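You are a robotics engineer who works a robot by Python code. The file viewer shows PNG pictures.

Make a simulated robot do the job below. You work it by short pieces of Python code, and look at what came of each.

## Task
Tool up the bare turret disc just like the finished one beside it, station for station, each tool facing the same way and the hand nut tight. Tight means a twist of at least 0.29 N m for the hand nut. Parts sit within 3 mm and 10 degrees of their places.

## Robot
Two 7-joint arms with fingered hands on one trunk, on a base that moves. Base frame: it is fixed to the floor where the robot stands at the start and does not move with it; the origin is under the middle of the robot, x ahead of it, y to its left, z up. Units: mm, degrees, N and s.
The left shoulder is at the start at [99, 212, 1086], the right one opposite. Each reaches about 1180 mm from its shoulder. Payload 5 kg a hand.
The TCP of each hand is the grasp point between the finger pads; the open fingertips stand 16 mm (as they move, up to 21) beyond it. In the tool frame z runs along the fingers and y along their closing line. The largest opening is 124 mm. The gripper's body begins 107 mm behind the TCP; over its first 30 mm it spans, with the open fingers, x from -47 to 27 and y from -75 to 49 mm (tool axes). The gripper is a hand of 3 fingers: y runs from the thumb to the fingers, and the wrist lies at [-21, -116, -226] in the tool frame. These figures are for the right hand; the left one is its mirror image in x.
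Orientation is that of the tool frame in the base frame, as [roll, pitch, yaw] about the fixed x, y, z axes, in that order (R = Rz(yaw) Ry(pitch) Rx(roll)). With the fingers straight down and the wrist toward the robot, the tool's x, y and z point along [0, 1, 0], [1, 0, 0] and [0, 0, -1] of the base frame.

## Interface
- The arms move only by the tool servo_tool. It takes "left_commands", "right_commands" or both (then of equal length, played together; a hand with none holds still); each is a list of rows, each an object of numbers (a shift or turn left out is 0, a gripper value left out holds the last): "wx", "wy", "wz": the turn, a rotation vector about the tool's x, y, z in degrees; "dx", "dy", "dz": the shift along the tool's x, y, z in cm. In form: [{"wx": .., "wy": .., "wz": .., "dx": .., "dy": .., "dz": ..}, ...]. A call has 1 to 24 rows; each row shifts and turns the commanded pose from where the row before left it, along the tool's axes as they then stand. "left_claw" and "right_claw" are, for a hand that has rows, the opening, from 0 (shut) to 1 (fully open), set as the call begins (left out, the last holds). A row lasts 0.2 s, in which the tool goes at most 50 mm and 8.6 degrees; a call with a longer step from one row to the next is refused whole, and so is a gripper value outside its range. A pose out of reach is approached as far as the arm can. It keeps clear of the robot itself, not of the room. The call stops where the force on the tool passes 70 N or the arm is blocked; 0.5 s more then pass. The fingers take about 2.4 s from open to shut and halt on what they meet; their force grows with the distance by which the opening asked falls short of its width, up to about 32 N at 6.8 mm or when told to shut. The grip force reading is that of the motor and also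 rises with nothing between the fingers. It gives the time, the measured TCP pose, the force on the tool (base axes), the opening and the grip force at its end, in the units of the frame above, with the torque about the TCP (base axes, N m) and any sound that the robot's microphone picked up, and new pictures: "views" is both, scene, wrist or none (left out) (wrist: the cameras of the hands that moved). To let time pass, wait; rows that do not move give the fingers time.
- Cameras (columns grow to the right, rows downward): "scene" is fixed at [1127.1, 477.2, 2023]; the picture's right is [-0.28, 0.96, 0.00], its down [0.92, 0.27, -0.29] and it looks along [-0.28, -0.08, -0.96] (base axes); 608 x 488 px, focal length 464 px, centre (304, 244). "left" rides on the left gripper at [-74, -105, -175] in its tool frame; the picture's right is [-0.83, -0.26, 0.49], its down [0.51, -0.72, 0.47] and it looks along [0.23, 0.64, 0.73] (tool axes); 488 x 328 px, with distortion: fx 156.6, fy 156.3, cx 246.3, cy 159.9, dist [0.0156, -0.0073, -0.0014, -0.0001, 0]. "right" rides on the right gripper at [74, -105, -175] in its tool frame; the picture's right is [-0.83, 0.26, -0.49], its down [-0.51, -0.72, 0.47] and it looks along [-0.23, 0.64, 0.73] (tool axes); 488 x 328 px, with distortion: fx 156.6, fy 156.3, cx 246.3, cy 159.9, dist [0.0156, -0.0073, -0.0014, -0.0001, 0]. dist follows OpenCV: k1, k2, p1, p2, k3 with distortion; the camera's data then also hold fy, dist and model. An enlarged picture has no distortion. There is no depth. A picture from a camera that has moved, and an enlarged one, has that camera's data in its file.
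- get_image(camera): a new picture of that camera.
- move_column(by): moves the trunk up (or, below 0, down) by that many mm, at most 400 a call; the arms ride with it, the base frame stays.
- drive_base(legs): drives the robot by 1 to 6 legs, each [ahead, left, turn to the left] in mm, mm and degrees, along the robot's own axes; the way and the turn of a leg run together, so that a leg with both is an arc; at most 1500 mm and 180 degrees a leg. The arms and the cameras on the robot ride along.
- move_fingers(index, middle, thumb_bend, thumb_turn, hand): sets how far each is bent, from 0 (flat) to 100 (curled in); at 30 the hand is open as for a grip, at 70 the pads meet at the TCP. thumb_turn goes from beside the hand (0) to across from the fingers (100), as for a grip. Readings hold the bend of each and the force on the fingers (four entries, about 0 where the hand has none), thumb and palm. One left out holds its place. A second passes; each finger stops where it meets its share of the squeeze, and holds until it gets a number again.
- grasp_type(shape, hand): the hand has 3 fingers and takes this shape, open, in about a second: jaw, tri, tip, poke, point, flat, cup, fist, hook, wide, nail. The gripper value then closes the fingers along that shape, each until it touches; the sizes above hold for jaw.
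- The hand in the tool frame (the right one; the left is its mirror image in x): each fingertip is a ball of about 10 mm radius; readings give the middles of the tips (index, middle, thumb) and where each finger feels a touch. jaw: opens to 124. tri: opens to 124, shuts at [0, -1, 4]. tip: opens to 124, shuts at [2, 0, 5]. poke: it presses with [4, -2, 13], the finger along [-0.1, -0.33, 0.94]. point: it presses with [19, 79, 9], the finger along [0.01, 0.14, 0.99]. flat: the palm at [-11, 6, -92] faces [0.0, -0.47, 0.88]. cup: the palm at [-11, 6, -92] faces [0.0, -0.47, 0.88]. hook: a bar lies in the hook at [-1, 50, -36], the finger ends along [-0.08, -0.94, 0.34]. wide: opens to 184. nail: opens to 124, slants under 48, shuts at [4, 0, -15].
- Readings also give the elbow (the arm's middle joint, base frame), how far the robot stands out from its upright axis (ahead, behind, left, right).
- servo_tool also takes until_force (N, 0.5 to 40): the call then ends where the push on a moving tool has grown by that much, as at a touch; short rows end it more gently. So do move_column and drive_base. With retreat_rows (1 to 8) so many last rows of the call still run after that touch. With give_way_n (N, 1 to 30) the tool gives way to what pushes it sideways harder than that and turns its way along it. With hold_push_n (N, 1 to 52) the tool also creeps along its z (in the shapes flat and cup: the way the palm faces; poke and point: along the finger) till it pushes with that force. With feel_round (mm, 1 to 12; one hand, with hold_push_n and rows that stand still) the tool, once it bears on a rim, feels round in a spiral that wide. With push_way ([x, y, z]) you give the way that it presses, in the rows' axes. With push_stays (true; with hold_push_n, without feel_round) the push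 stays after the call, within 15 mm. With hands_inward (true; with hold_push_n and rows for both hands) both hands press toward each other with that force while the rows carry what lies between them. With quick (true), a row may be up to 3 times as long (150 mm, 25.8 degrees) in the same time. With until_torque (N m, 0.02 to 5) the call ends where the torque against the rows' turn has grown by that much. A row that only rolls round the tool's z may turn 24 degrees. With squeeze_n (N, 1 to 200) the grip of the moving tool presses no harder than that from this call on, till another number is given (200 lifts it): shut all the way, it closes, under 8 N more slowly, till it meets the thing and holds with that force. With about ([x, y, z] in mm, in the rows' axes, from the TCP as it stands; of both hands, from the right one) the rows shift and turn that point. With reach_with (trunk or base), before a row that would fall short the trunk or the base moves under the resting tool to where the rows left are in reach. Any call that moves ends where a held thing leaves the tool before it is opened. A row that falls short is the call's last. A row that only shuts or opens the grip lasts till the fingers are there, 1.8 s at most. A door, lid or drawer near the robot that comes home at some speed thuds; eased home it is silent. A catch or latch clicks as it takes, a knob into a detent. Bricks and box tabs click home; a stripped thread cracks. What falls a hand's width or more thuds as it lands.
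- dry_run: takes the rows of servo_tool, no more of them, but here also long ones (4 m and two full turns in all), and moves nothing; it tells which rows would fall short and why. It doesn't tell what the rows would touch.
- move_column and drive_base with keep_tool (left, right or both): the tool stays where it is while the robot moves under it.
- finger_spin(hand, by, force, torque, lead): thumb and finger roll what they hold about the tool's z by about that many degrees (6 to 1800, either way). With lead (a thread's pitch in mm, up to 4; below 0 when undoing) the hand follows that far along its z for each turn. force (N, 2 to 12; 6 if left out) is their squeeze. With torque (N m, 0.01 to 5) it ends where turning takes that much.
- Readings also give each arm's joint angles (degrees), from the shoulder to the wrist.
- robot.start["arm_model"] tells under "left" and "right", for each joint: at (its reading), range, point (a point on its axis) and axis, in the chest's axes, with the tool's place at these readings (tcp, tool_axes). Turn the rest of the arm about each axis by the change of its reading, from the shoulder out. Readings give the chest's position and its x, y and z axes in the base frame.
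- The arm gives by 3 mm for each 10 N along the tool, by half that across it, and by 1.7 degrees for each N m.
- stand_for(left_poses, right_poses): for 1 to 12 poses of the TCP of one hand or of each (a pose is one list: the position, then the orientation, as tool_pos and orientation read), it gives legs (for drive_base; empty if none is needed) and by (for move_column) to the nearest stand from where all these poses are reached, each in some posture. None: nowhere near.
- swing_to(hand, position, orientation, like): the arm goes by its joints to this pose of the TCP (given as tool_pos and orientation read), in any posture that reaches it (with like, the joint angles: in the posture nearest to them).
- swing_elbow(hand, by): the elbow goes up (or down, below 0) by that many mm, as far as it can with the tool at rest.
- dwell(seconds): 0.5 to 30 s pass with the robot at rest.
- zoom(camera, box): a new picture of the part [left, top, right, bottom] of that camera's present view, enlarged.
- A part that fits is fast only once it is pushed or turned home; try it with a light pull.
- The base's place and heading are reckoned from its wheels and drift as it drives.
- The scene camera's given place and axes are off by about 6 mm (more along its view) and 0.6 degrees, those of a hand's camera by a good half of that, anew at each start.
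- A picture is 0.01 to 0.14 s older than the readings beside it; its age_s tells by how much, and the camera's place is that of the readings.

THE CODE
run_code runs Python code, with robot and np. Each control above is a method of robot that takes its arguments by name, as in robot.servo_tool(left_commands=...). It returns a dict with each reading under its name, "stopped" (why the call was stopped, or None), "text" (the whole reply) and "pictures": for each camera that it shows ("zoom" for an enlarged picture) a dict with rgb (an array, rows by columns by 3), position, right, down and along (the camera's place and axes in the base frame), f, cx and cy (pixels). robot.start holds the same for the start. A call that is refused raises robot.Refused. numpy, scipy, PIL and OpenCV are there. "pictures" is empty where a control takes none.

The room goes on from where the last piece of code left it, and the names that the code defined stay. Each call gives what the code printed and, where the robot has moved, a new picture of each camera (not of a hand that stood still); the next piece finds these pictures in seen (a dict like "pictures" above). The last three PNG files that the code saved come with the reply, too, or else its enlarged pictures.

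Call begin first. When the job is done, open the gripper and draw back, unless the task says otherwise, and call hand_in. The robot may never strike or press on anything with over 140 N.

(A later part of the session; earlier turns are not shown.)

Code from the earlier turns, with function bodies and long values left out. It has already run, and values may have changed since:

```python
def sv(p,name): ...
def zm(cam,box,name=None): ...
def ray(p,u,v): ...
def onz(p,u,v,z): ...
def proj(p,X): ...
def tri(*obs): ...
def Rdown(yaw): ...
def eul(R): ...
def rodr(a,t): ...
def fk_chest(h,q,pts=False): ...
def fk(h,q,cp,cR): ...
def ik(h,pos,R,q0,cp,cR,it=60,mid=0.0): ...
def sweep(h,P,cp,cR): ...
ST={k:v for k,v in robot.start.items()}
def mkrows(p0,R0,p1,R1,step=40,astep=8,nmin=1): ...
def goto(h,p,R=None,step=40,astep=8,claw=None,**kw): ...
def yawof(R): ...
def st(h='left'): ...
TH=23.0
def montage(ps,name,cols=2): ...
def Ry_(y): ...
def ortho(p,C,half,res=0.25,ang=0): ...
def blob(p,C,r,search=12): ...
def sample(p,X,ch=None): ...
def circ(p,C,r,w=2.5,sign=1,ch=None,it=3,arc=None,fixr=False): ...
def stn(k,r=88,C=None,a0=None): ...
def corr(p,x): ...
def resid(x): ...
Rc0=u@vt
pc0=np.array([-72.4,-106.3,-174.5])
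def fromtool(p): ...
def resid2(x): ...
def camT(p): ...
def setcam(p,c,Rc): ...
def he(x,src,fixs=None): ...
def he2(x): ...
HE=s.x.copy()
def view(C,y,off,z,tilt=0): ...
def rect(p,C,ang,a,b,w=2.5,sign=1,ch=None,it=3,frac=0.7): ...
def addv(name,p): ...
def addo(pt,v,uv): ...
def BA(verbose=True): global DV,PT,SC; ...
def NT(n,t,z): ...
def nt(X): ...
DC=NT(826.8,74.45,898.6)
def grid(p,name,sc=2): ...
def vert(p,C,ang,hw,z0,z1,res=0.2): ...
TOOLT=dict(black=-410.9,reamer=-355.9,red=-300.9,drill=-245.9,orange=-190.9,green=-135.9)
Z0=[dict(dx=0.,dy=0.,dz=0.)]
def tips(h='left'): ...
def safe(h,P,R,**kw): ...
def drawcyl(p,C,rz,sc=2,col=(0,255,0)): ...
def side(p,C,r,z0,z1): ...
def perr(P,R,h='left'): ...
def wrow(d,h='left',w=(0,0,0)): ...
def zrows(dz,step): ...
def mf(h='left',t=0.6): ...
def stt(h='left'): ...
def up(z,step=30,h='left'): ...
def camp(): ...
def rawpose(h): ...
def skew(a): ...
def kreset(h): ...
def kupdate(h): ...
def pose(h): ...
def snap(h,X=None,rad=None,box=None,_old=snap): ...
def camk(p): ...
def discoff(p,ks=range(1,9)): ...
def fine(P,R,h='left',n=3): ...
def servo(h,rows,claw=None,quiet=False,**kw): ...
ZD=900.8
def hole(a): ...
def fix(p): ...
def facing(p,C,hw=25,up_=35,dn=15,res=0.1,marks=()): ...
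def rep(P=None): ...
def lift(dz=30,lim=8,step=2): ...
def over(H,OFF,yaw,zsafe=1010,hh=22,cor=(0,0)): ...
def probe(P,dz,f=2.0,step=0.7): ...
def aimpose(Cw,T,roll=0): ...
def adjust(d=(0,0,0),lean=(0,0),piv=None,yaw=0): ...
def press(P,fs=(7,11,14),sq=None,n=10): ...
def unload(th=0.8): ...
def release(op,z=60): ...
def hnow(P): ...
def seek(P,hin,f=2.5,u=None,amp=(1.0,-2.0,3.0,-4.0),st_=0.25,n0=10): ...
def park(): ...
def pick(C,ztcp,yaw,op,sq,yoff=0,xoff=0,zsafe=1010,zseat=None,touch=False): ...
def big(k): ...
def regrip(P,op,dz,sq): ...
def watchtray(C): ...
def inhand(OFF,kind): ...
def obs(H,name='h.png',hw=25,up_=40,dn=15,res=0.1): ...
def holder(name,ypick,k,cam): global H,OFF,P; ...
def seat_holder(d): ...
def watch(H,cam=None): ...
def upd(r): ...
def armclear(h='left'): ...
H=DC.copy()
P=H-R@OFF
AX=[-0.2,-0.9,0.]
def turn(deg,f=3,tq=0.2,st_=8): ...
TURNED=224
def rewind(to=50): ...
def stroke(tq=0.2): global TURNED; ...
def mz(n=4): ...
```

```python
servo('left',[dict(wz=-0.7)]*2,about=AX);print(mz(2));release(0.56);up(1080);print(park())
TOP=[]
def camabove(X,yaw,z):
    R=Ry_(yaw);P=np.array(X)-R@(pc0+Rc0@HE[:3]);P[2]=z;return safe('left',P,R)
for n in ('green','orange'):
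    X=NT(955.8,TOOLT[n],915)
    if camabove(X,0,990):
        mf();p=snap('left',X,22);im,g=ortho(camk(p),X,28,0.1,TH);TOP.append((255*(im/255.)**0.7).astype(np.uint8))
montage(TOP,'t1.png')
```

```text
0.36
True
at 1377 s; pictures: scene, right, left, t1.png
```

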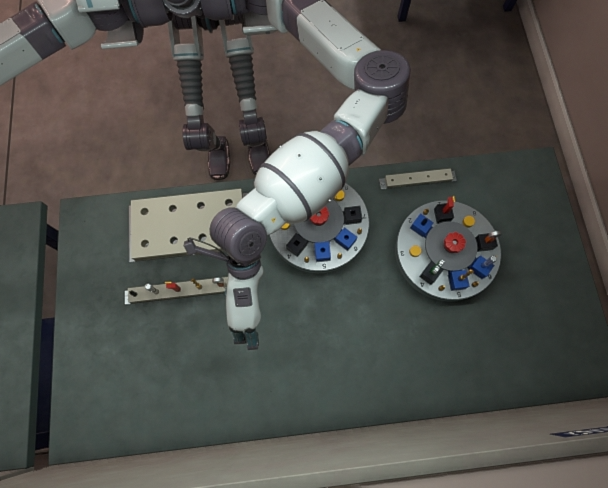

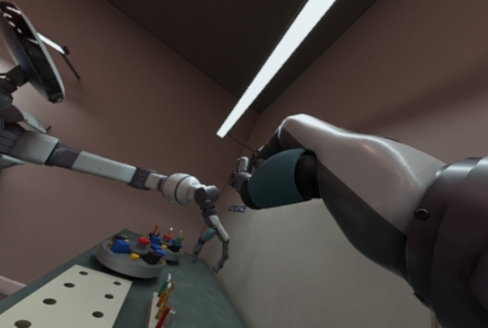

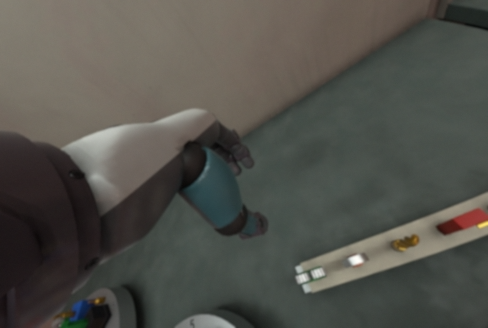

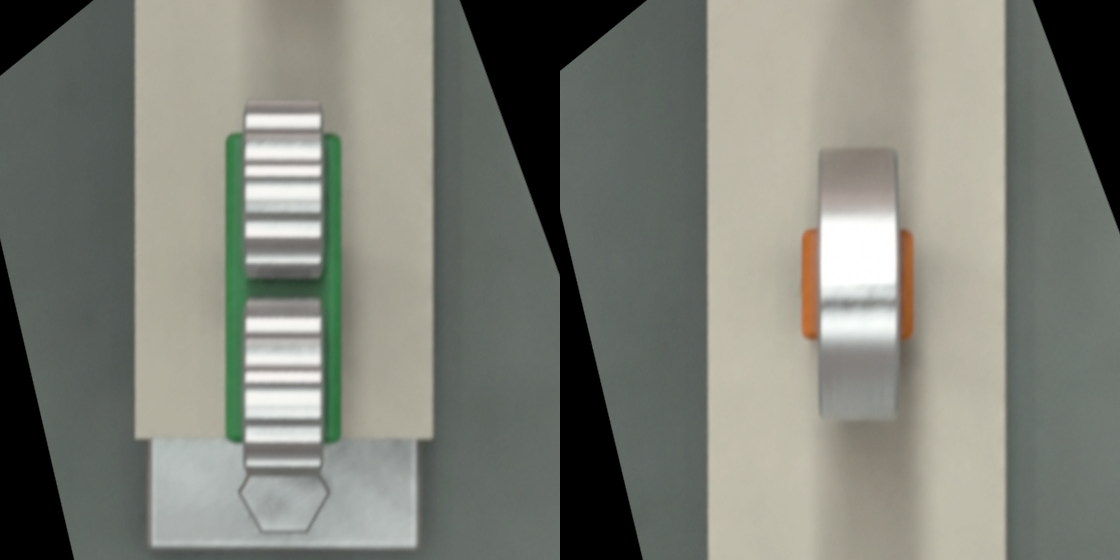

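```python
TOP=[]
def topview(X,yaw,z,ang):
    if camabove(X,yaw,z):
        mf();p=snap('left',X,12);im,g=ortho(camk(p),X,14,0.07,ang);TOP.append((255*(im/255.)**0.7).astype(np.uint8))
# picture x axis = the tool's outward direction under the red tool's convention
topview(NT(955.7,-246,940),0,1000,TH-90);topview(NT(956,-356,932),0,1000,TH-90);topview(NT(955.8,-301,915),0,1000,TH-90)
up(1100);safe('left',NT(900,200,1100),Ry_(30))
RC=NT(937.5,393.3,0);RA=0.5
topview(stn(5,88,RC,203)+[0,0,1007],55,1080,TH+RA);topview(stn(6,88,RC,203)+[0,0,998],55,1080,TH+45+RA);topview(stn(1,88,RC,203)+[0,0,982],30,1080,TH+180+RA)
montage(TOP,'t2.png',3)
```

```text
at 1395 s; pictures: scene, left, t2.png
```

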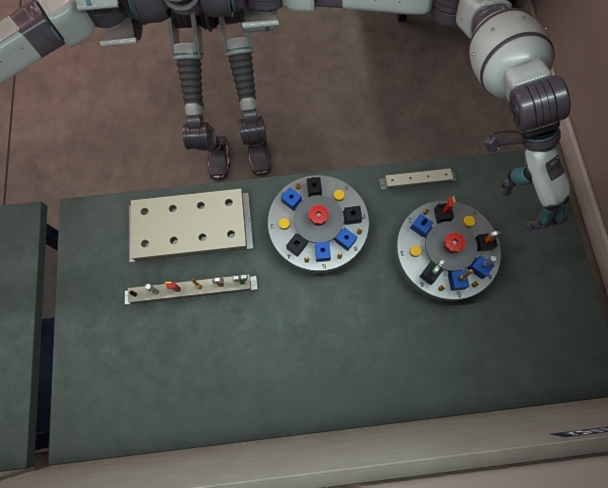

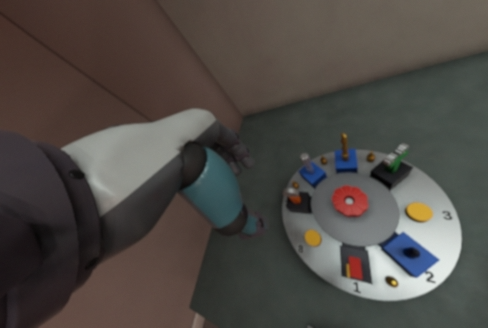

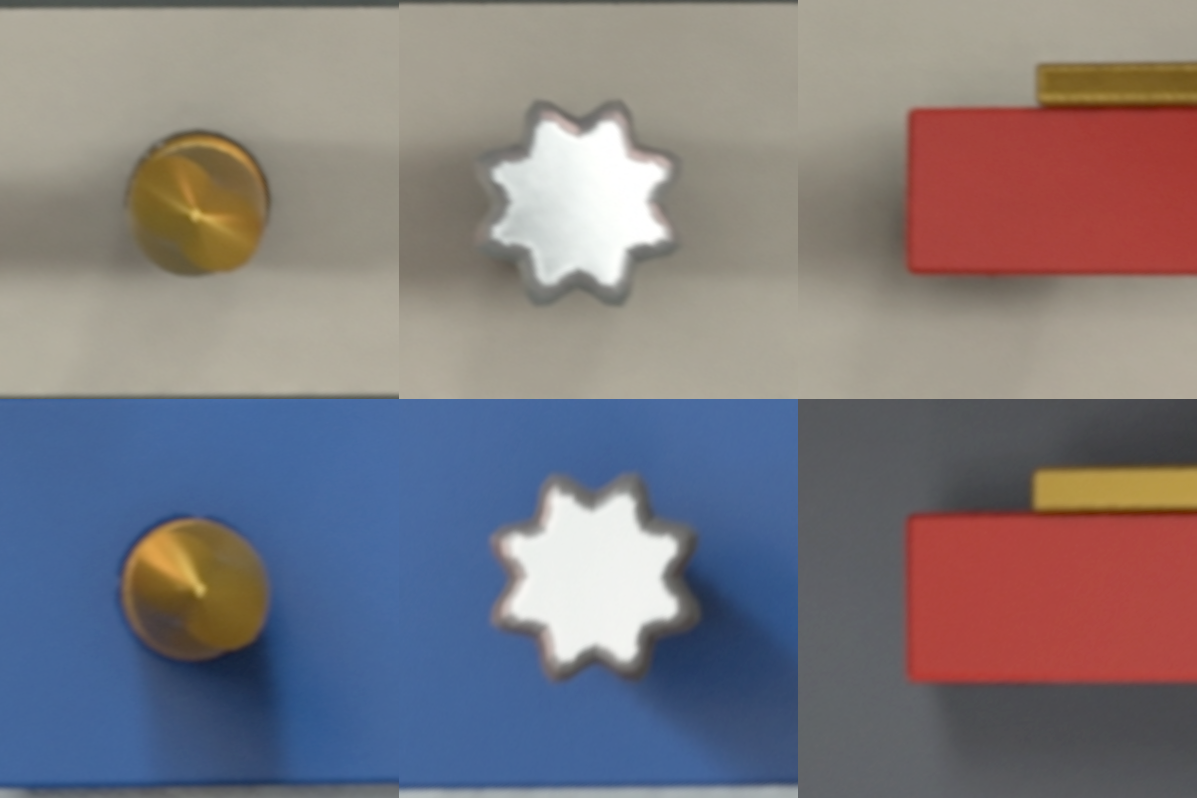

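```python
safe('left',NT(900,100,1100),Ry_(0))
TP={n:NT(955.9,t,0) for n,t in TOOLT.items()}
watch(TP['green']+[0,0,900],NT(830,-520,1040))
OFF=pick(TP['green'],892,0,0.24,12,yoff=2.5,zseat=867,zsafe=1020);print(OFF)
i1=obs(TP['green']+[0,0,867],None,hw=30,up_=65,dn=10)
ok=lift(34,6);i2=obs(TP['green']+[0,0,877],None,hw=30,up_=70,dn=15);montage([i1,i2],'t3.png')
```

```text
grip F [-0.05  0.53  0.2 ] [-0.1  -0.75  0.07] touch [[-6.4, 9.3, 2.3], [6.4, 7.4, 3.1], [0.3, -3.5, 3.0]] [5.8, 7.3, 0.0, 0.0, 6.6, 0.0] open 5.2
[-0.16  2.04 24.97]
lifted; touch [[-6.9, 8.0, 0.8], [7.1, 7.0, 4.6], [-0.2, -4.4, 2.9]] [6.2, 8.2, 0.1, 0.0, 9.7, 0.0] F [-0.11  0.07 -1.22]
at 1419 s; pictures: scene, right, left, t3.png
```

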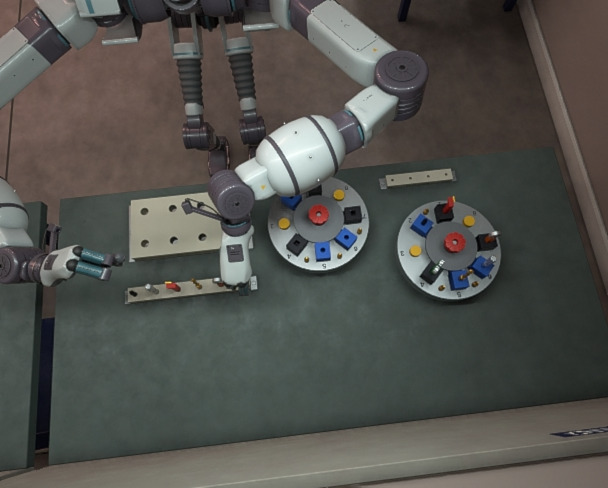

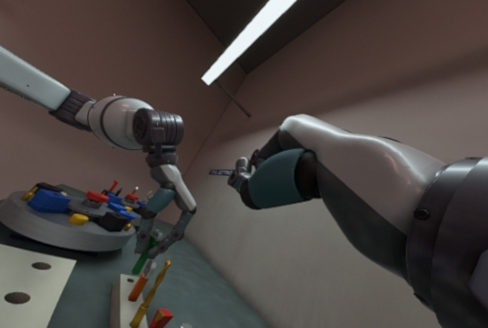

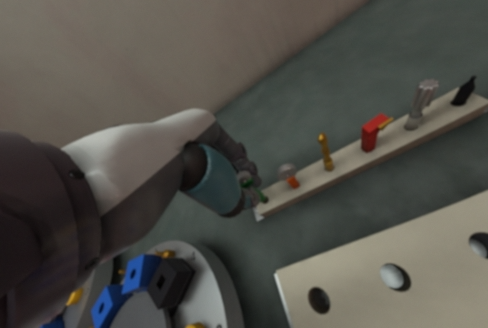

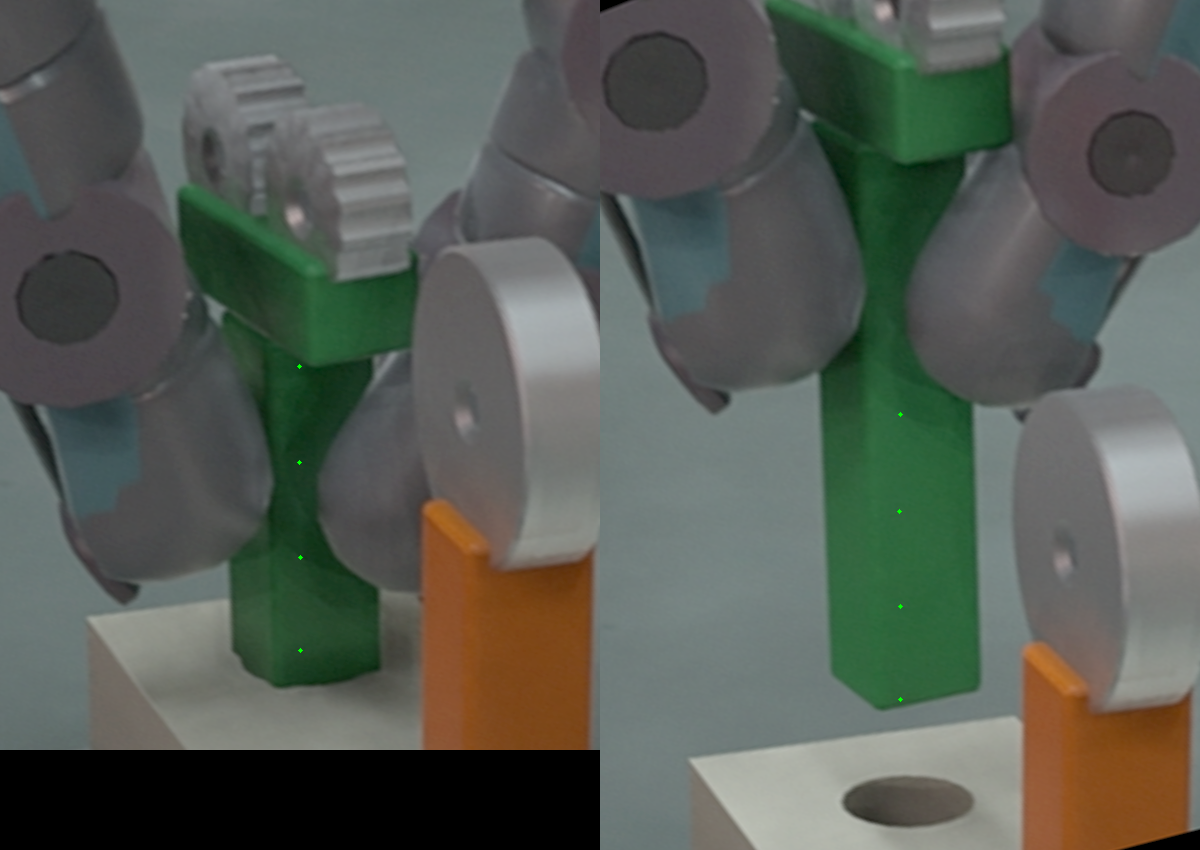

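```python
def htop(k):
    X=big(k);X[2]=ZD+34;return X
def lobs(H,hw=20,up_=30,dn=12):
    a=snap('left',H+[0,0,8],16);q=camk(a);q['fixed']=True
    return facing(q,H-[0,0,2.2],hw,up_,dn,0.08,[H+[0,0,z-2.2] for z in range(0,40,10)])
def both(H,name):
    montage([obs(H,None,hw=24,up_=52,dn=12,res=0.08),lobs(H)],name)
H=htop(4);P=over(H,OFF,45,1060,26);watch(H,NT(930,-370,1060));st();both(H,'t4.png')
```

```text
left pos [812.52 356.83 985.67] yaw 68.0 z [-0.0, 0.0, -1.0] F [0.9, -0.2, -1.9] M [0.01, -0.01, -0.01] open 5.9 gf 11.6 q [142.9, 46.7, -96.3, 111.4, 67.6, -102.8, 104.9] elb [396.6, 525.3, 1191.3] t 1431.9
at 1432 s; pictures: scene, right, left, t4.png
```

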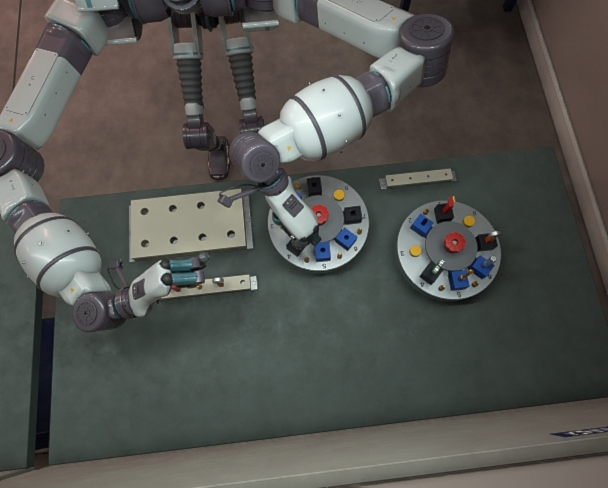

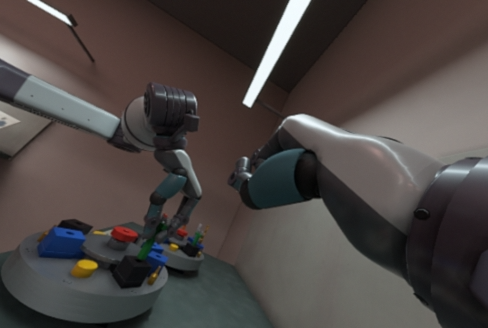

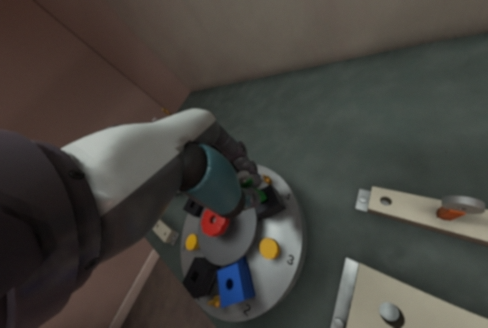

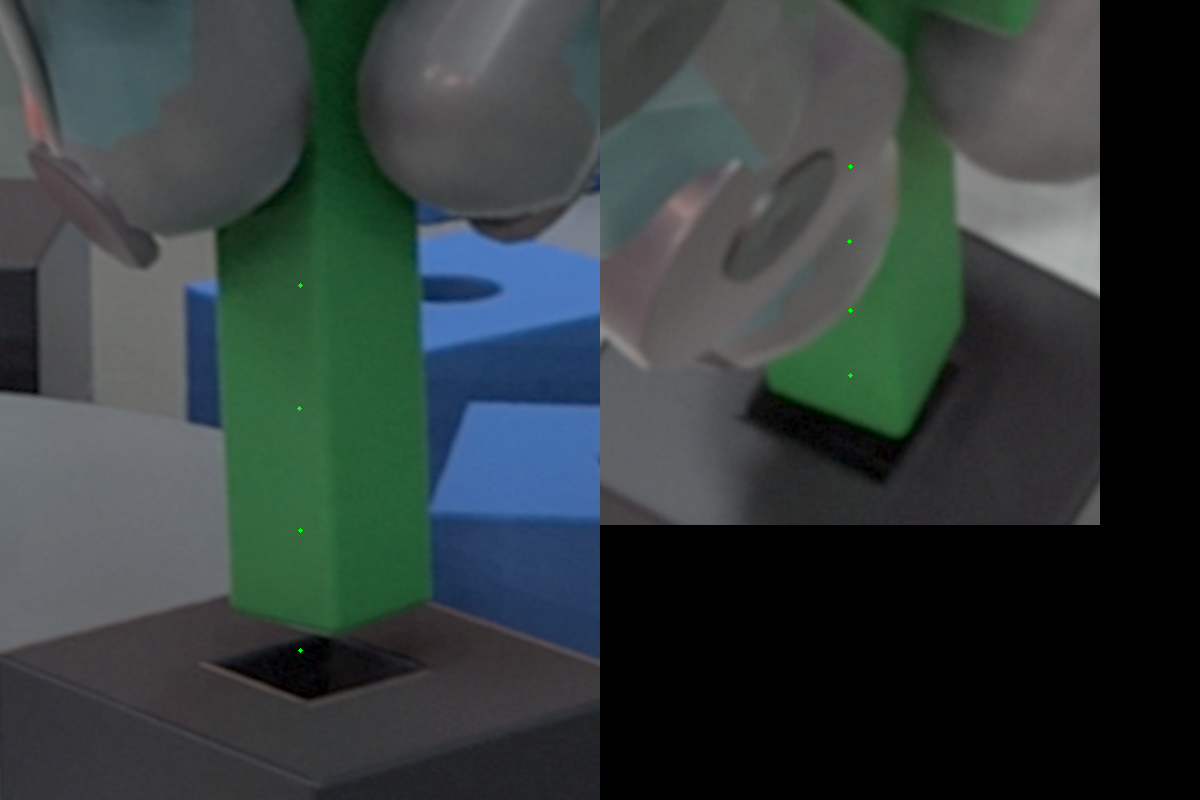

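```python
def inspect2(H,OFF,name,yaws=(6,-84),hh=50):
    ims=[]
    for y in yaws:
        R=Ry_(y);P_=H-R@OFF+[0,0,hh];safe('left',P_,R);fine(P_,R,n=2);mf()
        im=obs(H+[0,0,hh-22],None,hw=20,up_=70,dn=8,res=0.1);ims.append(im)
    montage(ims,name,len(ims))
servo('left',zrows(24,8));inspect2(H,OFF,'t5.png')
```

```text
at 1441 s; pictures: scene, left, t5.png
```

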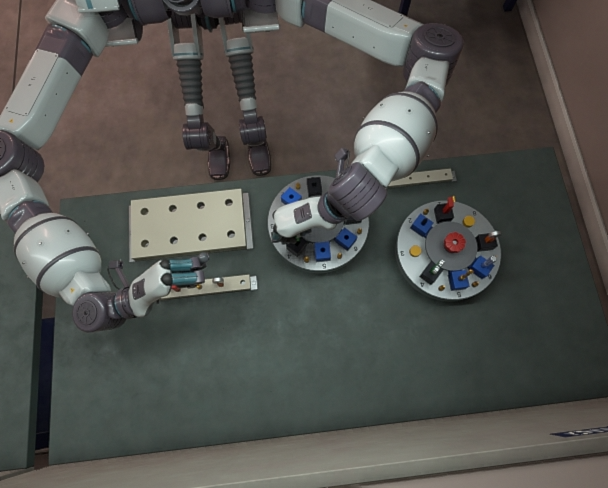

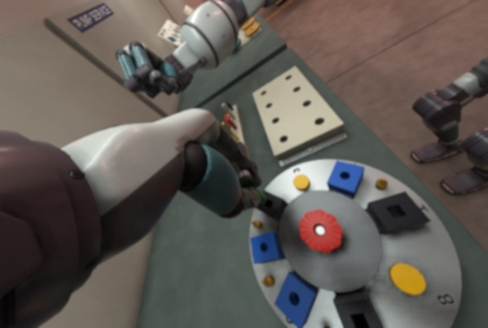

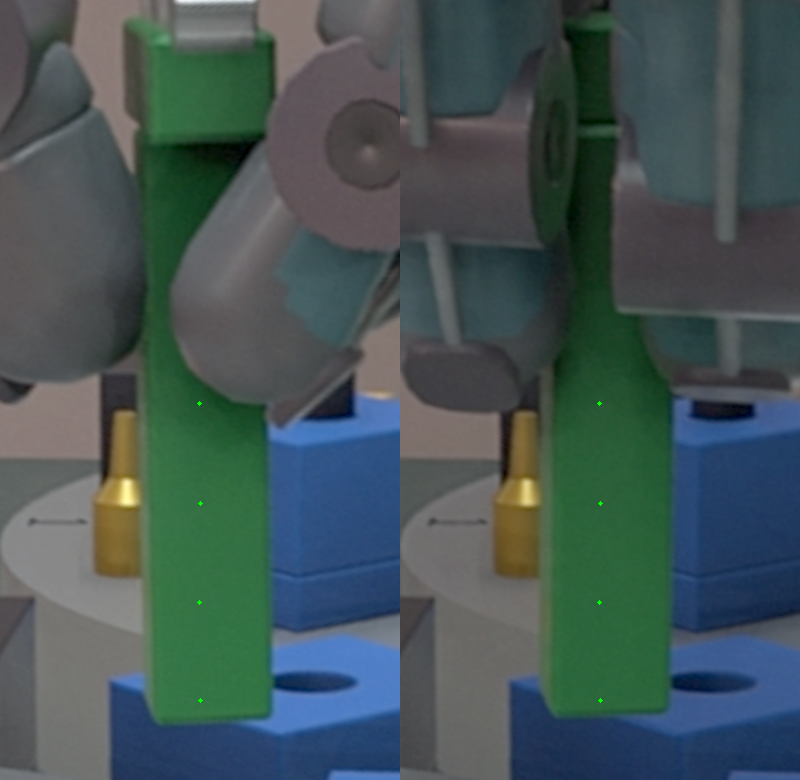

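```python
up(1060);park();safe('left',NT(830,-200,1100),Ry_(20));mf()
Sd=snap('scene',box=[262,170,376,275]);qs=fix(Sd);HY={}
for k in (1,2,4,5,6,7):
    C=htop(k)-[0,0,2.2];ang=TH+45*(k-1)
    C1,a1,l,w,e=rect(qs,C,ang,20,18,2.2,sign=0,frac=0.8)
    if k in(1,4,7): C2,a2,l2,w2,e2=rect(qs,C,ang,6.4,6.4,1.5)
    else: C2,r,e2=circ(qs,C,6.3,1.5);a2=ang
    print(k,nt(C1-C)[:2],'yaw %.1f'%(a1-ang),np.round([l,w,e],2),'| hole',nt(C2-C)[:2],'%.1f'%(a2-ang),round(e2,2));HY[k]=a1-ang
im,g=ortho(qs,htop(1)*[0,0,1]+DC*[1,1,0]-[0,0,2.2],130,0.3,TH);montage([im],'t6.png',1)
```

```text
1 [-0.1  -0.86] yaw 0.1 [20.31 18.8   0.13] | hole [ 0.64 -0.16] -1.1 0.1
2 [-0.33 -0.23] yaw -0.6 [20.42 17.92  0.03] | hole [0.05 0.07] 0.0 0.06
4 [-0.43  0.36] yaw 1.0 [20.95 17.69  0.04] | hole [0.24 0.13] 1.1 0.05
5 [-0.14 -0.95] yaw -1.3 [20.51 18.75  0.12] | hole [-0.38 -0.29] 0.0 0.06
6 [-0.18  0.2 ] yaw -0.4 [20.35 17.9   0.05] | hole [-0.39 -0.14] 0.0 0.05
7 [0.24 0.55] yaw 0.7 [20.26 17.74  0.11] | hole [ 0.58 -0.29] 0.9 0.1
at 1448 s; pictures: scene, right, left, t6.png
```

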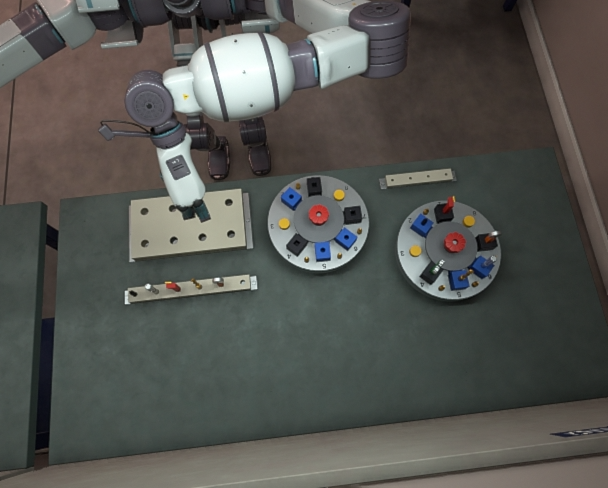

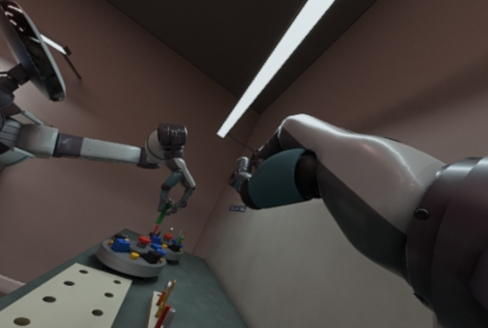

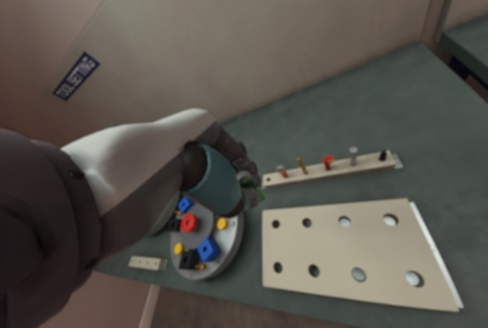

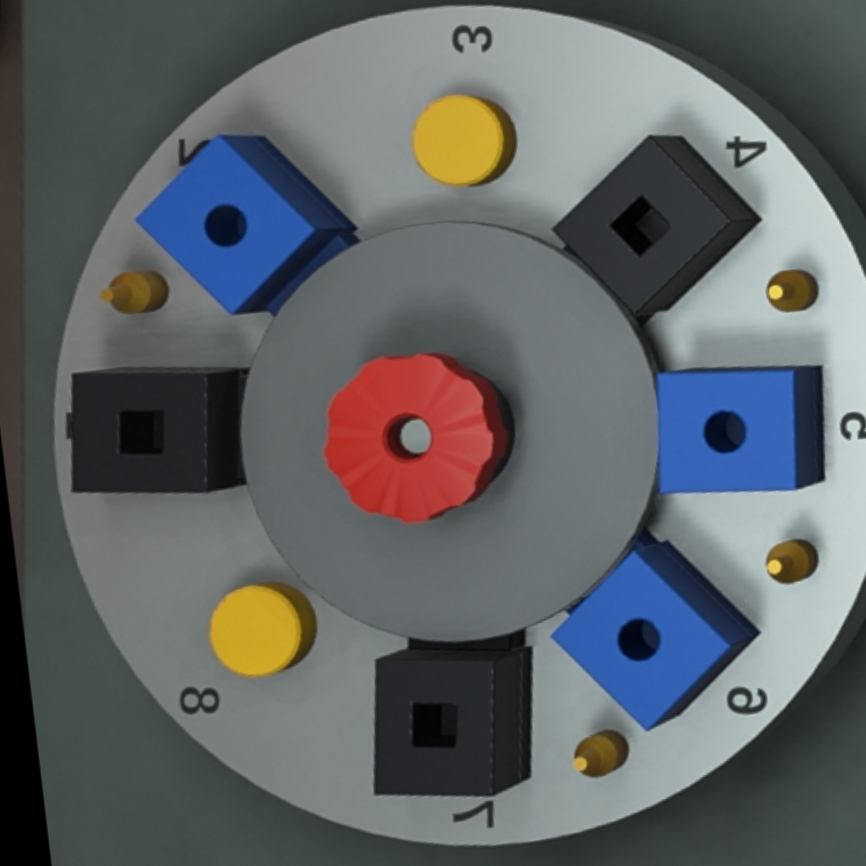

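```python
P=over(H,OFF,41.5,1060,26,cor=(-0.7,-0.4));adjust((0,0,0),(-1.0,-0.7),OFF+[0,0,22]);watch(H,NT(930,-370,1060));both(H,'t7.png')
```

```text
at 1459 s; pictures: scene, right, left, t7.png
```

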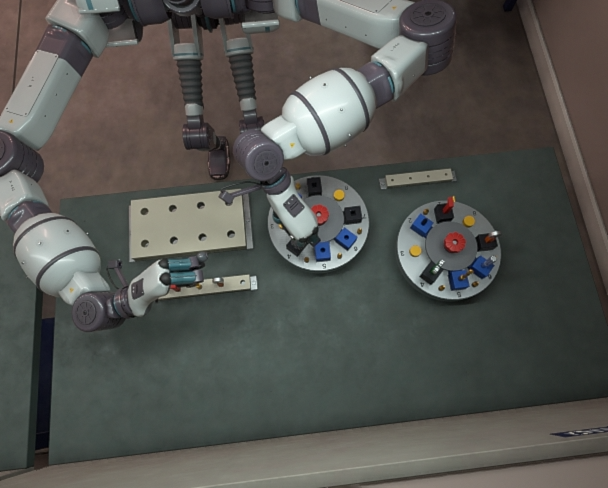

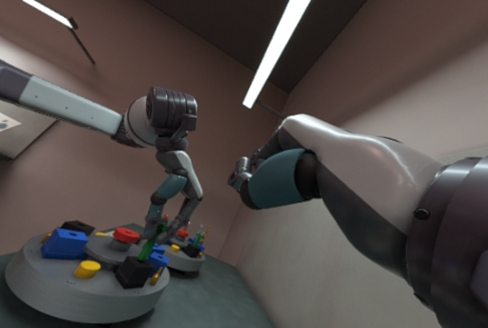

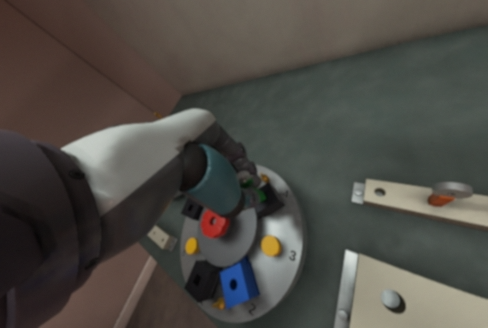

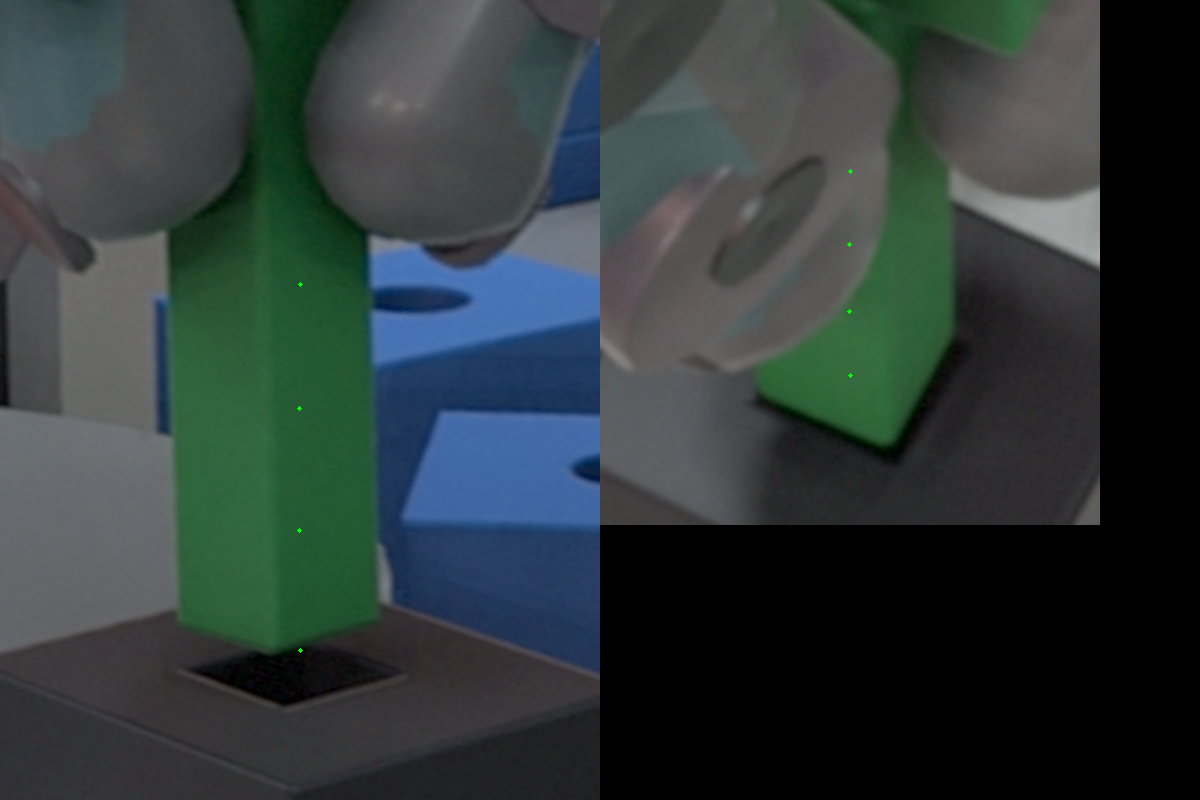

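```python
adjust((0.8,2.2,0),(-0.9,0),OFF+[0,0,22]);servo('left',zrows(-3.5,0.7),until_force=1.5);mf();both(H,'t8.png')
```

```text
at 1462 s; pictures: scene, left, t8.png
```

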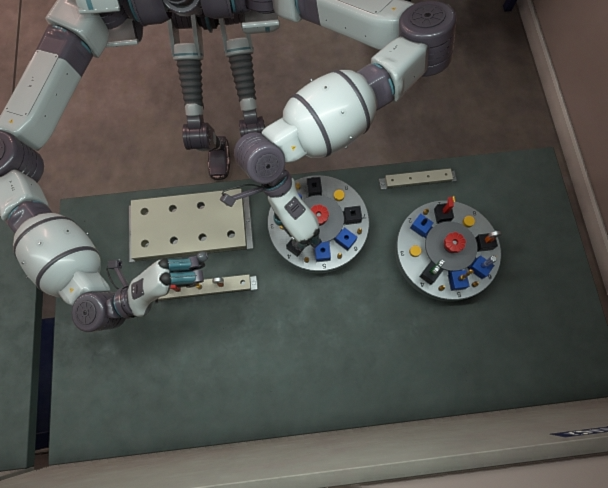

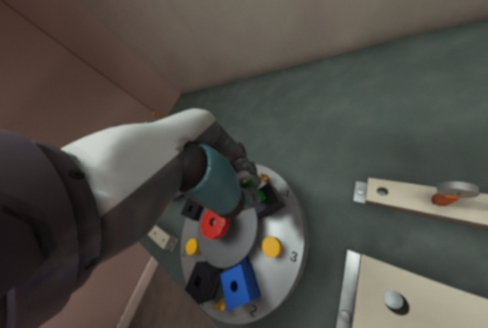

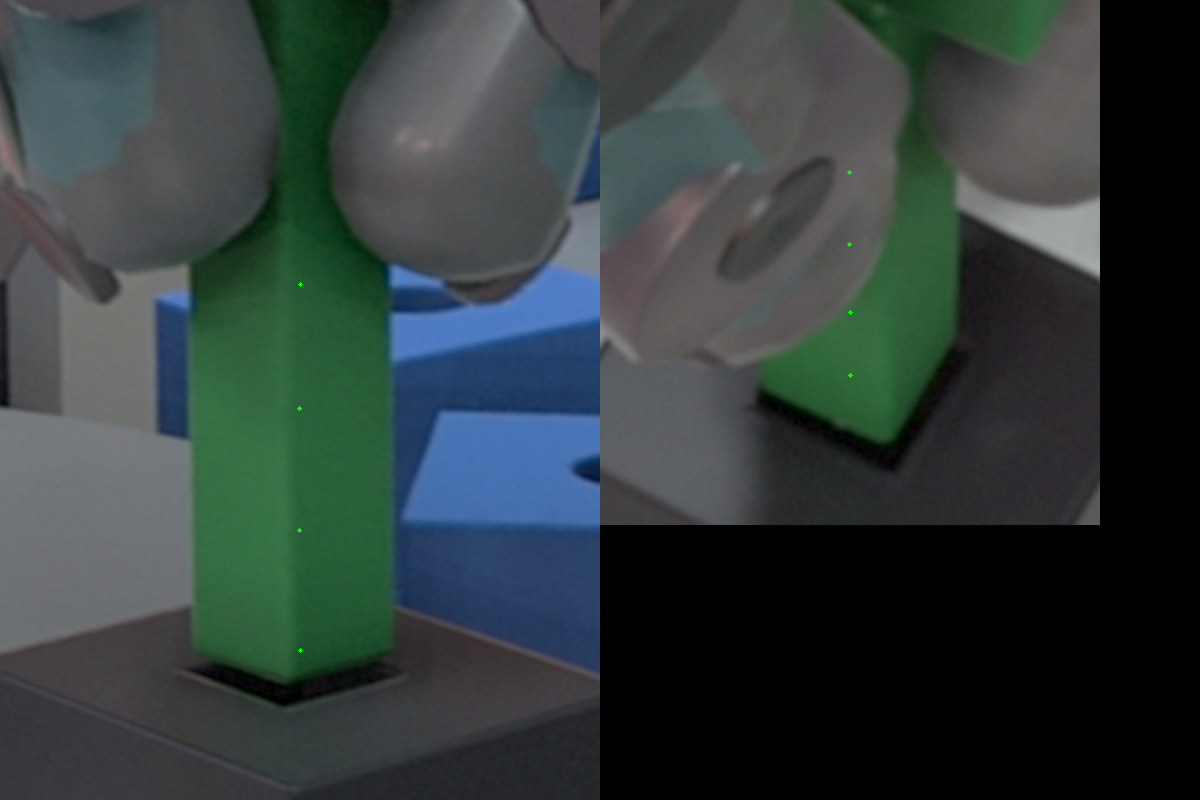

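```python
adjust((-0.1,-0.2,0));h=probe(P,20,2.5,0.7)
if h>18: ok=seek(P,19,f=2.5,amp=(0.5,-1.0,1.5));print(ok)
both(H,'t9.png')
```

```text
probe h 2.6 free F [ 0.06 -0.7  -0.37] nt [887.84  12.21] [[-5.3, 7.7, 3.3], [6.8, 7.4, 3.7], [1.1, -4.4, 3.9]]
at 1469 s; pictures: scene, left, t9.png
```

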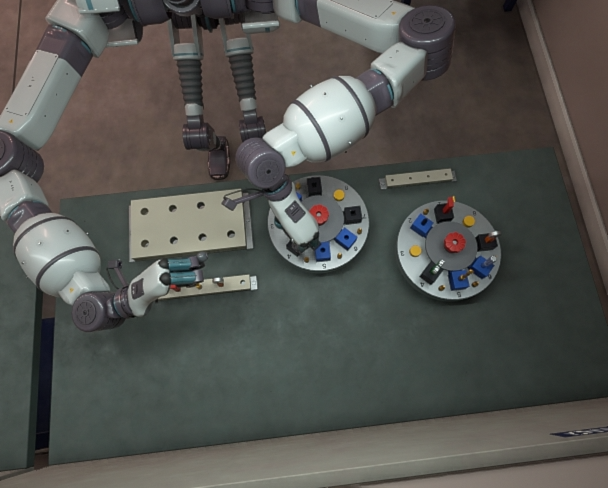

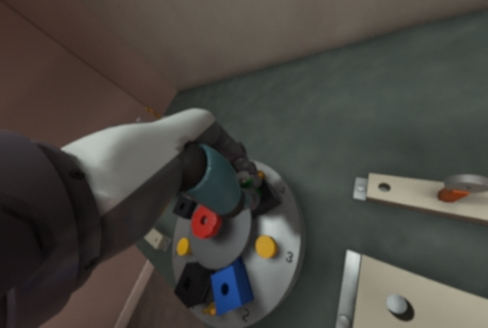

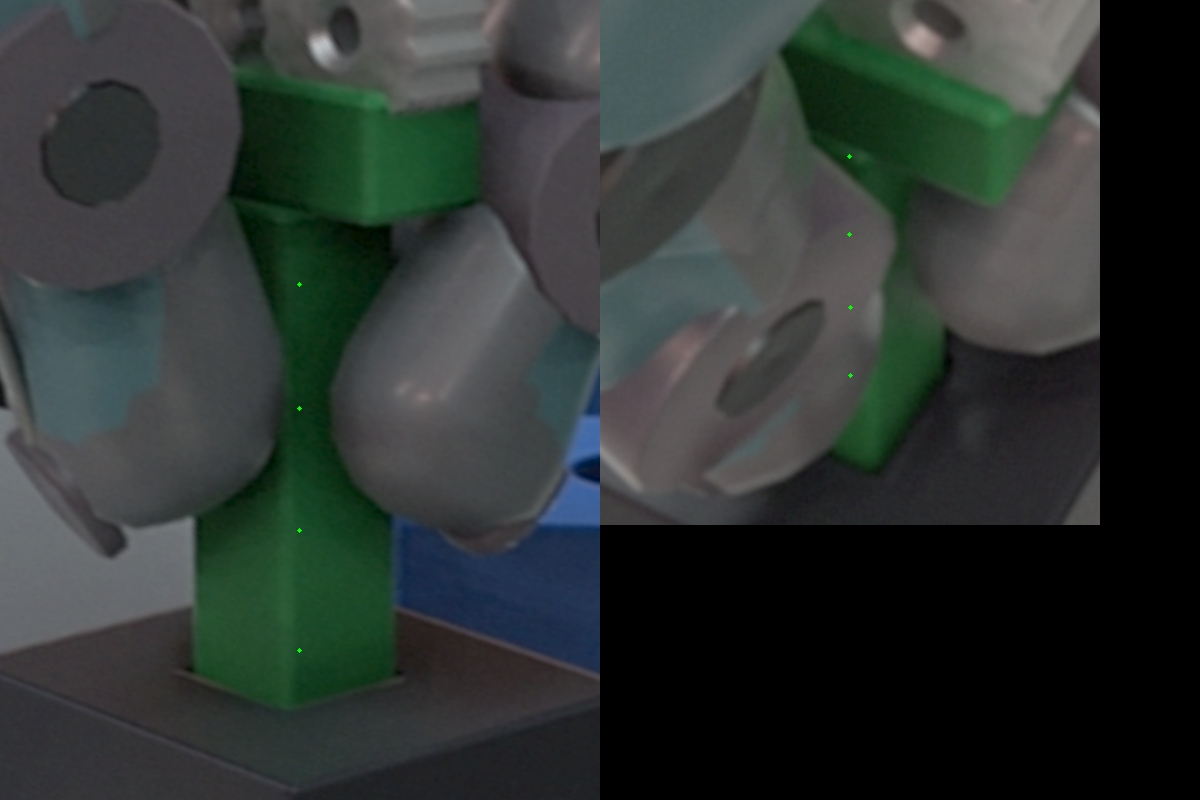

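```python
hd=press(P,(5,10,15,20),16);print(hd);montage([obs(H,None,hw=30,up_=70,dn=12)],'t10.png',1)
```

```text
h -2.6 nt [887.71  12.02] F [ 0.57 -0.57  2.16] M [ 0.02 -0.02  0.01] [[-6.3, 7.7, 2.8], [7.3, 6.8, 3.9], [1.6, -3.9, 3.3]] [8.8, 11.7, 0.0, 0.0, 11.1, 0.1] None
h -2.9 nt [887.71  12.01] F [ 0.23 -0.15  8.13] M [0.01 0.05 0.  ] [[-6.5, 7.7, 2.9], [5.9, 8.7, 5.2], [0.0, -4.7, 3.1]] [10.0, 14.7, 0.0, 0.0, 14.5, 0.0] None
h -4.6 nt [887.69  11.98] F [ 0.63 -0.29 12.62] M [ 0.02 -0.02  0.02] [[-6.0, 7.2, 4.1], [5.8, 8.5, 3.5], [-0.3, -4.2, 3.5]] [11.6, 15.1, 0.0, 0.1, 15.7, 0.0] None
h -10.5 nt [887.54  11.89] F [-1.29 -2.29 15.92] M [-0.02 -0.12  0.04] [[-6.5, 8.4, 10.2], [6.4, 8.8, -0.1], [0.1, -2.5, 3.2]] [25.0, 9.9, 0.1, 0.0, 15.1, 0.1] None
None
at 1478 s; pictures: scene, left, t10.png
```

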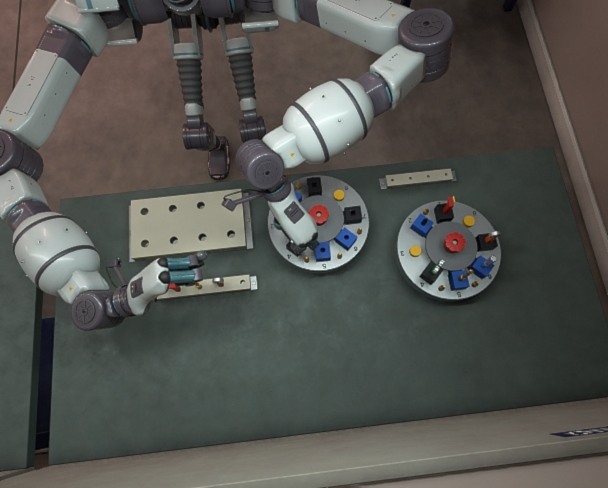

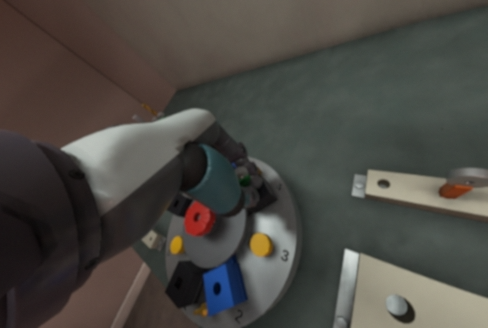

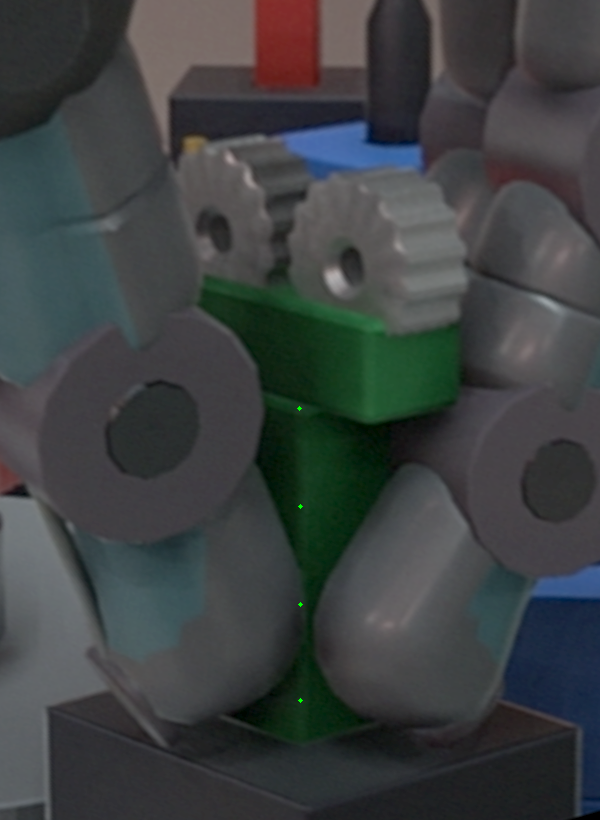

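```python
def release(op,z=60):
    unload();servo('left',Z0*3,op);unload();r=servo('left',zrows(10,3),until_force=4)
    if not r['stopped']:
        p,R=pose('left');goto('left',p+[0,0,z-10],R,step=6,until_force=3)
release(0.26,75);up(1080);mf()
Hr=stn(4,88,RC,203.5)+[0,0,ZD+34]
montage([obs(H,None,hw=35,up_=65,dn=15),obs(Hr,None,hw=35,up_=65,dn=15)],'t11.png')
```

```text
filter reset [ 0.99 -2.73 -7.54] [ 0.08 -0.19 -0.15]
filter reset [-1.32  5.54 -1.29] [0. 0. 0.]
at 1492 s; pictures: scene, left, t11.png
```

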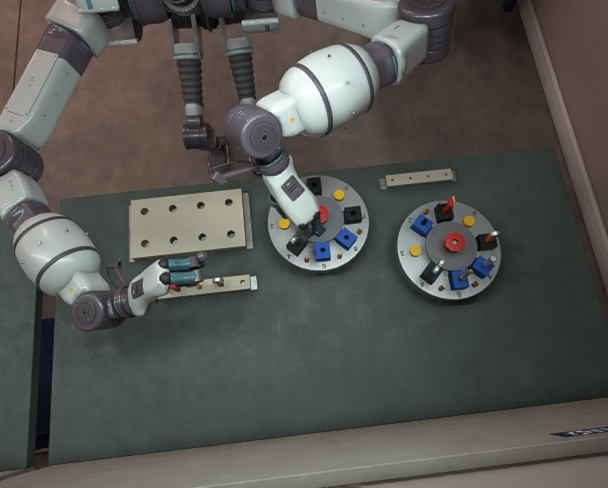

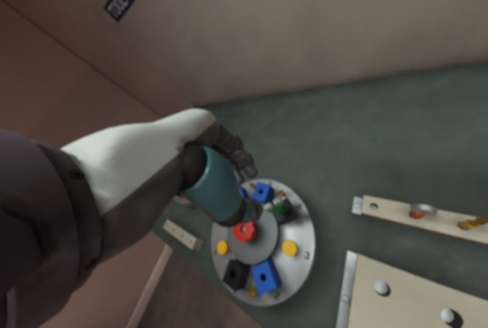

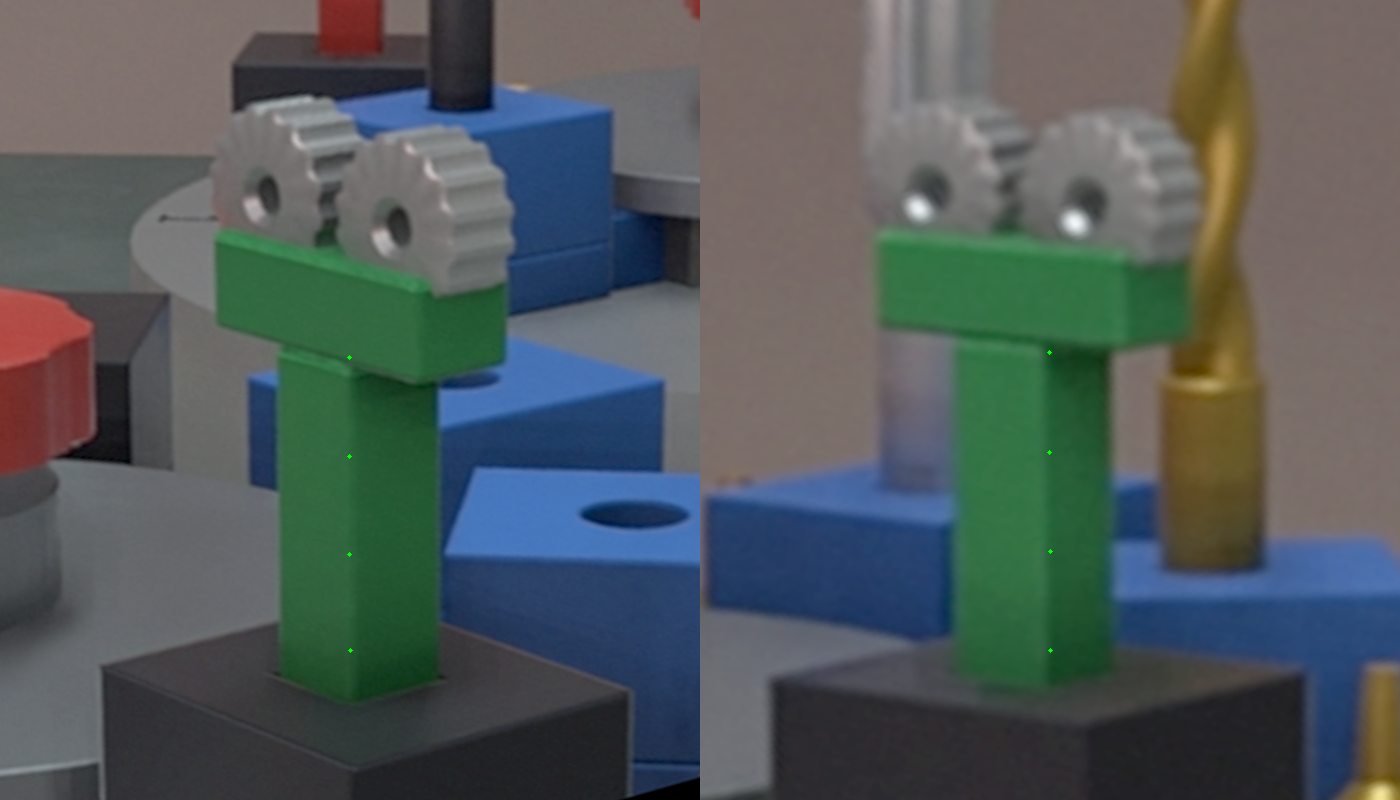

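```python
def tool(n,zt,ypick,k,yplace,cam,sq=10,op=0.24,yoff=2.5,zs=1090):
    global OFF,H,P
    park();OFF=pick(TP[n],zt,ypick,op,sq,yoff=yoff,zseat=867,zsafe=zs);print(OFF)
    if not lift(28,6): raise Exception('lift')
    up(zs,20);H=htop(k);p,R=pose('left')
    if abs(yplace-ypick)>100:
        if not safe('left',(p+H)/2*[1,1,0]+[0,0,zs],Ry_((ypick+yplace)/2)): raise Exception('mid')
    P=over(H,OFF,yplace,zs,25.5);watch(H,cam);print(ST.get('left_touch'))
tool('black',888.5,0,2,-45,NT(770,-370,1060));both(H,'u1.png')
```

```text
grip F [-0.09  0.33 -0.39] [ 0.31 -0.16  0.19] touch [[-6.3, 6.5, 5.0], [5.2, 3.8, 3.4], [-1.3, -2.3, 2.9]] [3.9, 2.7, 0.0, 0.0, 4.1, 0.1] open 1.3
[-0.11  2.52 21.48]
lifted; touch [[-7.6, 6.2, 3.0], [4.9, 3.9, 2.7], [0.1, -1.7, 3.7]] [4.3, 2.8, 0.0, 0.0, 4.6, 0.0] F [ 0.25  0.31 -0.48]
[[-7.1, 7.3, 5.1], [4.0, 3.1, 2.3], [-0.5, -1.7, 3.8]]
at 1527 s; pictures: scene, right, left, u1.png
```

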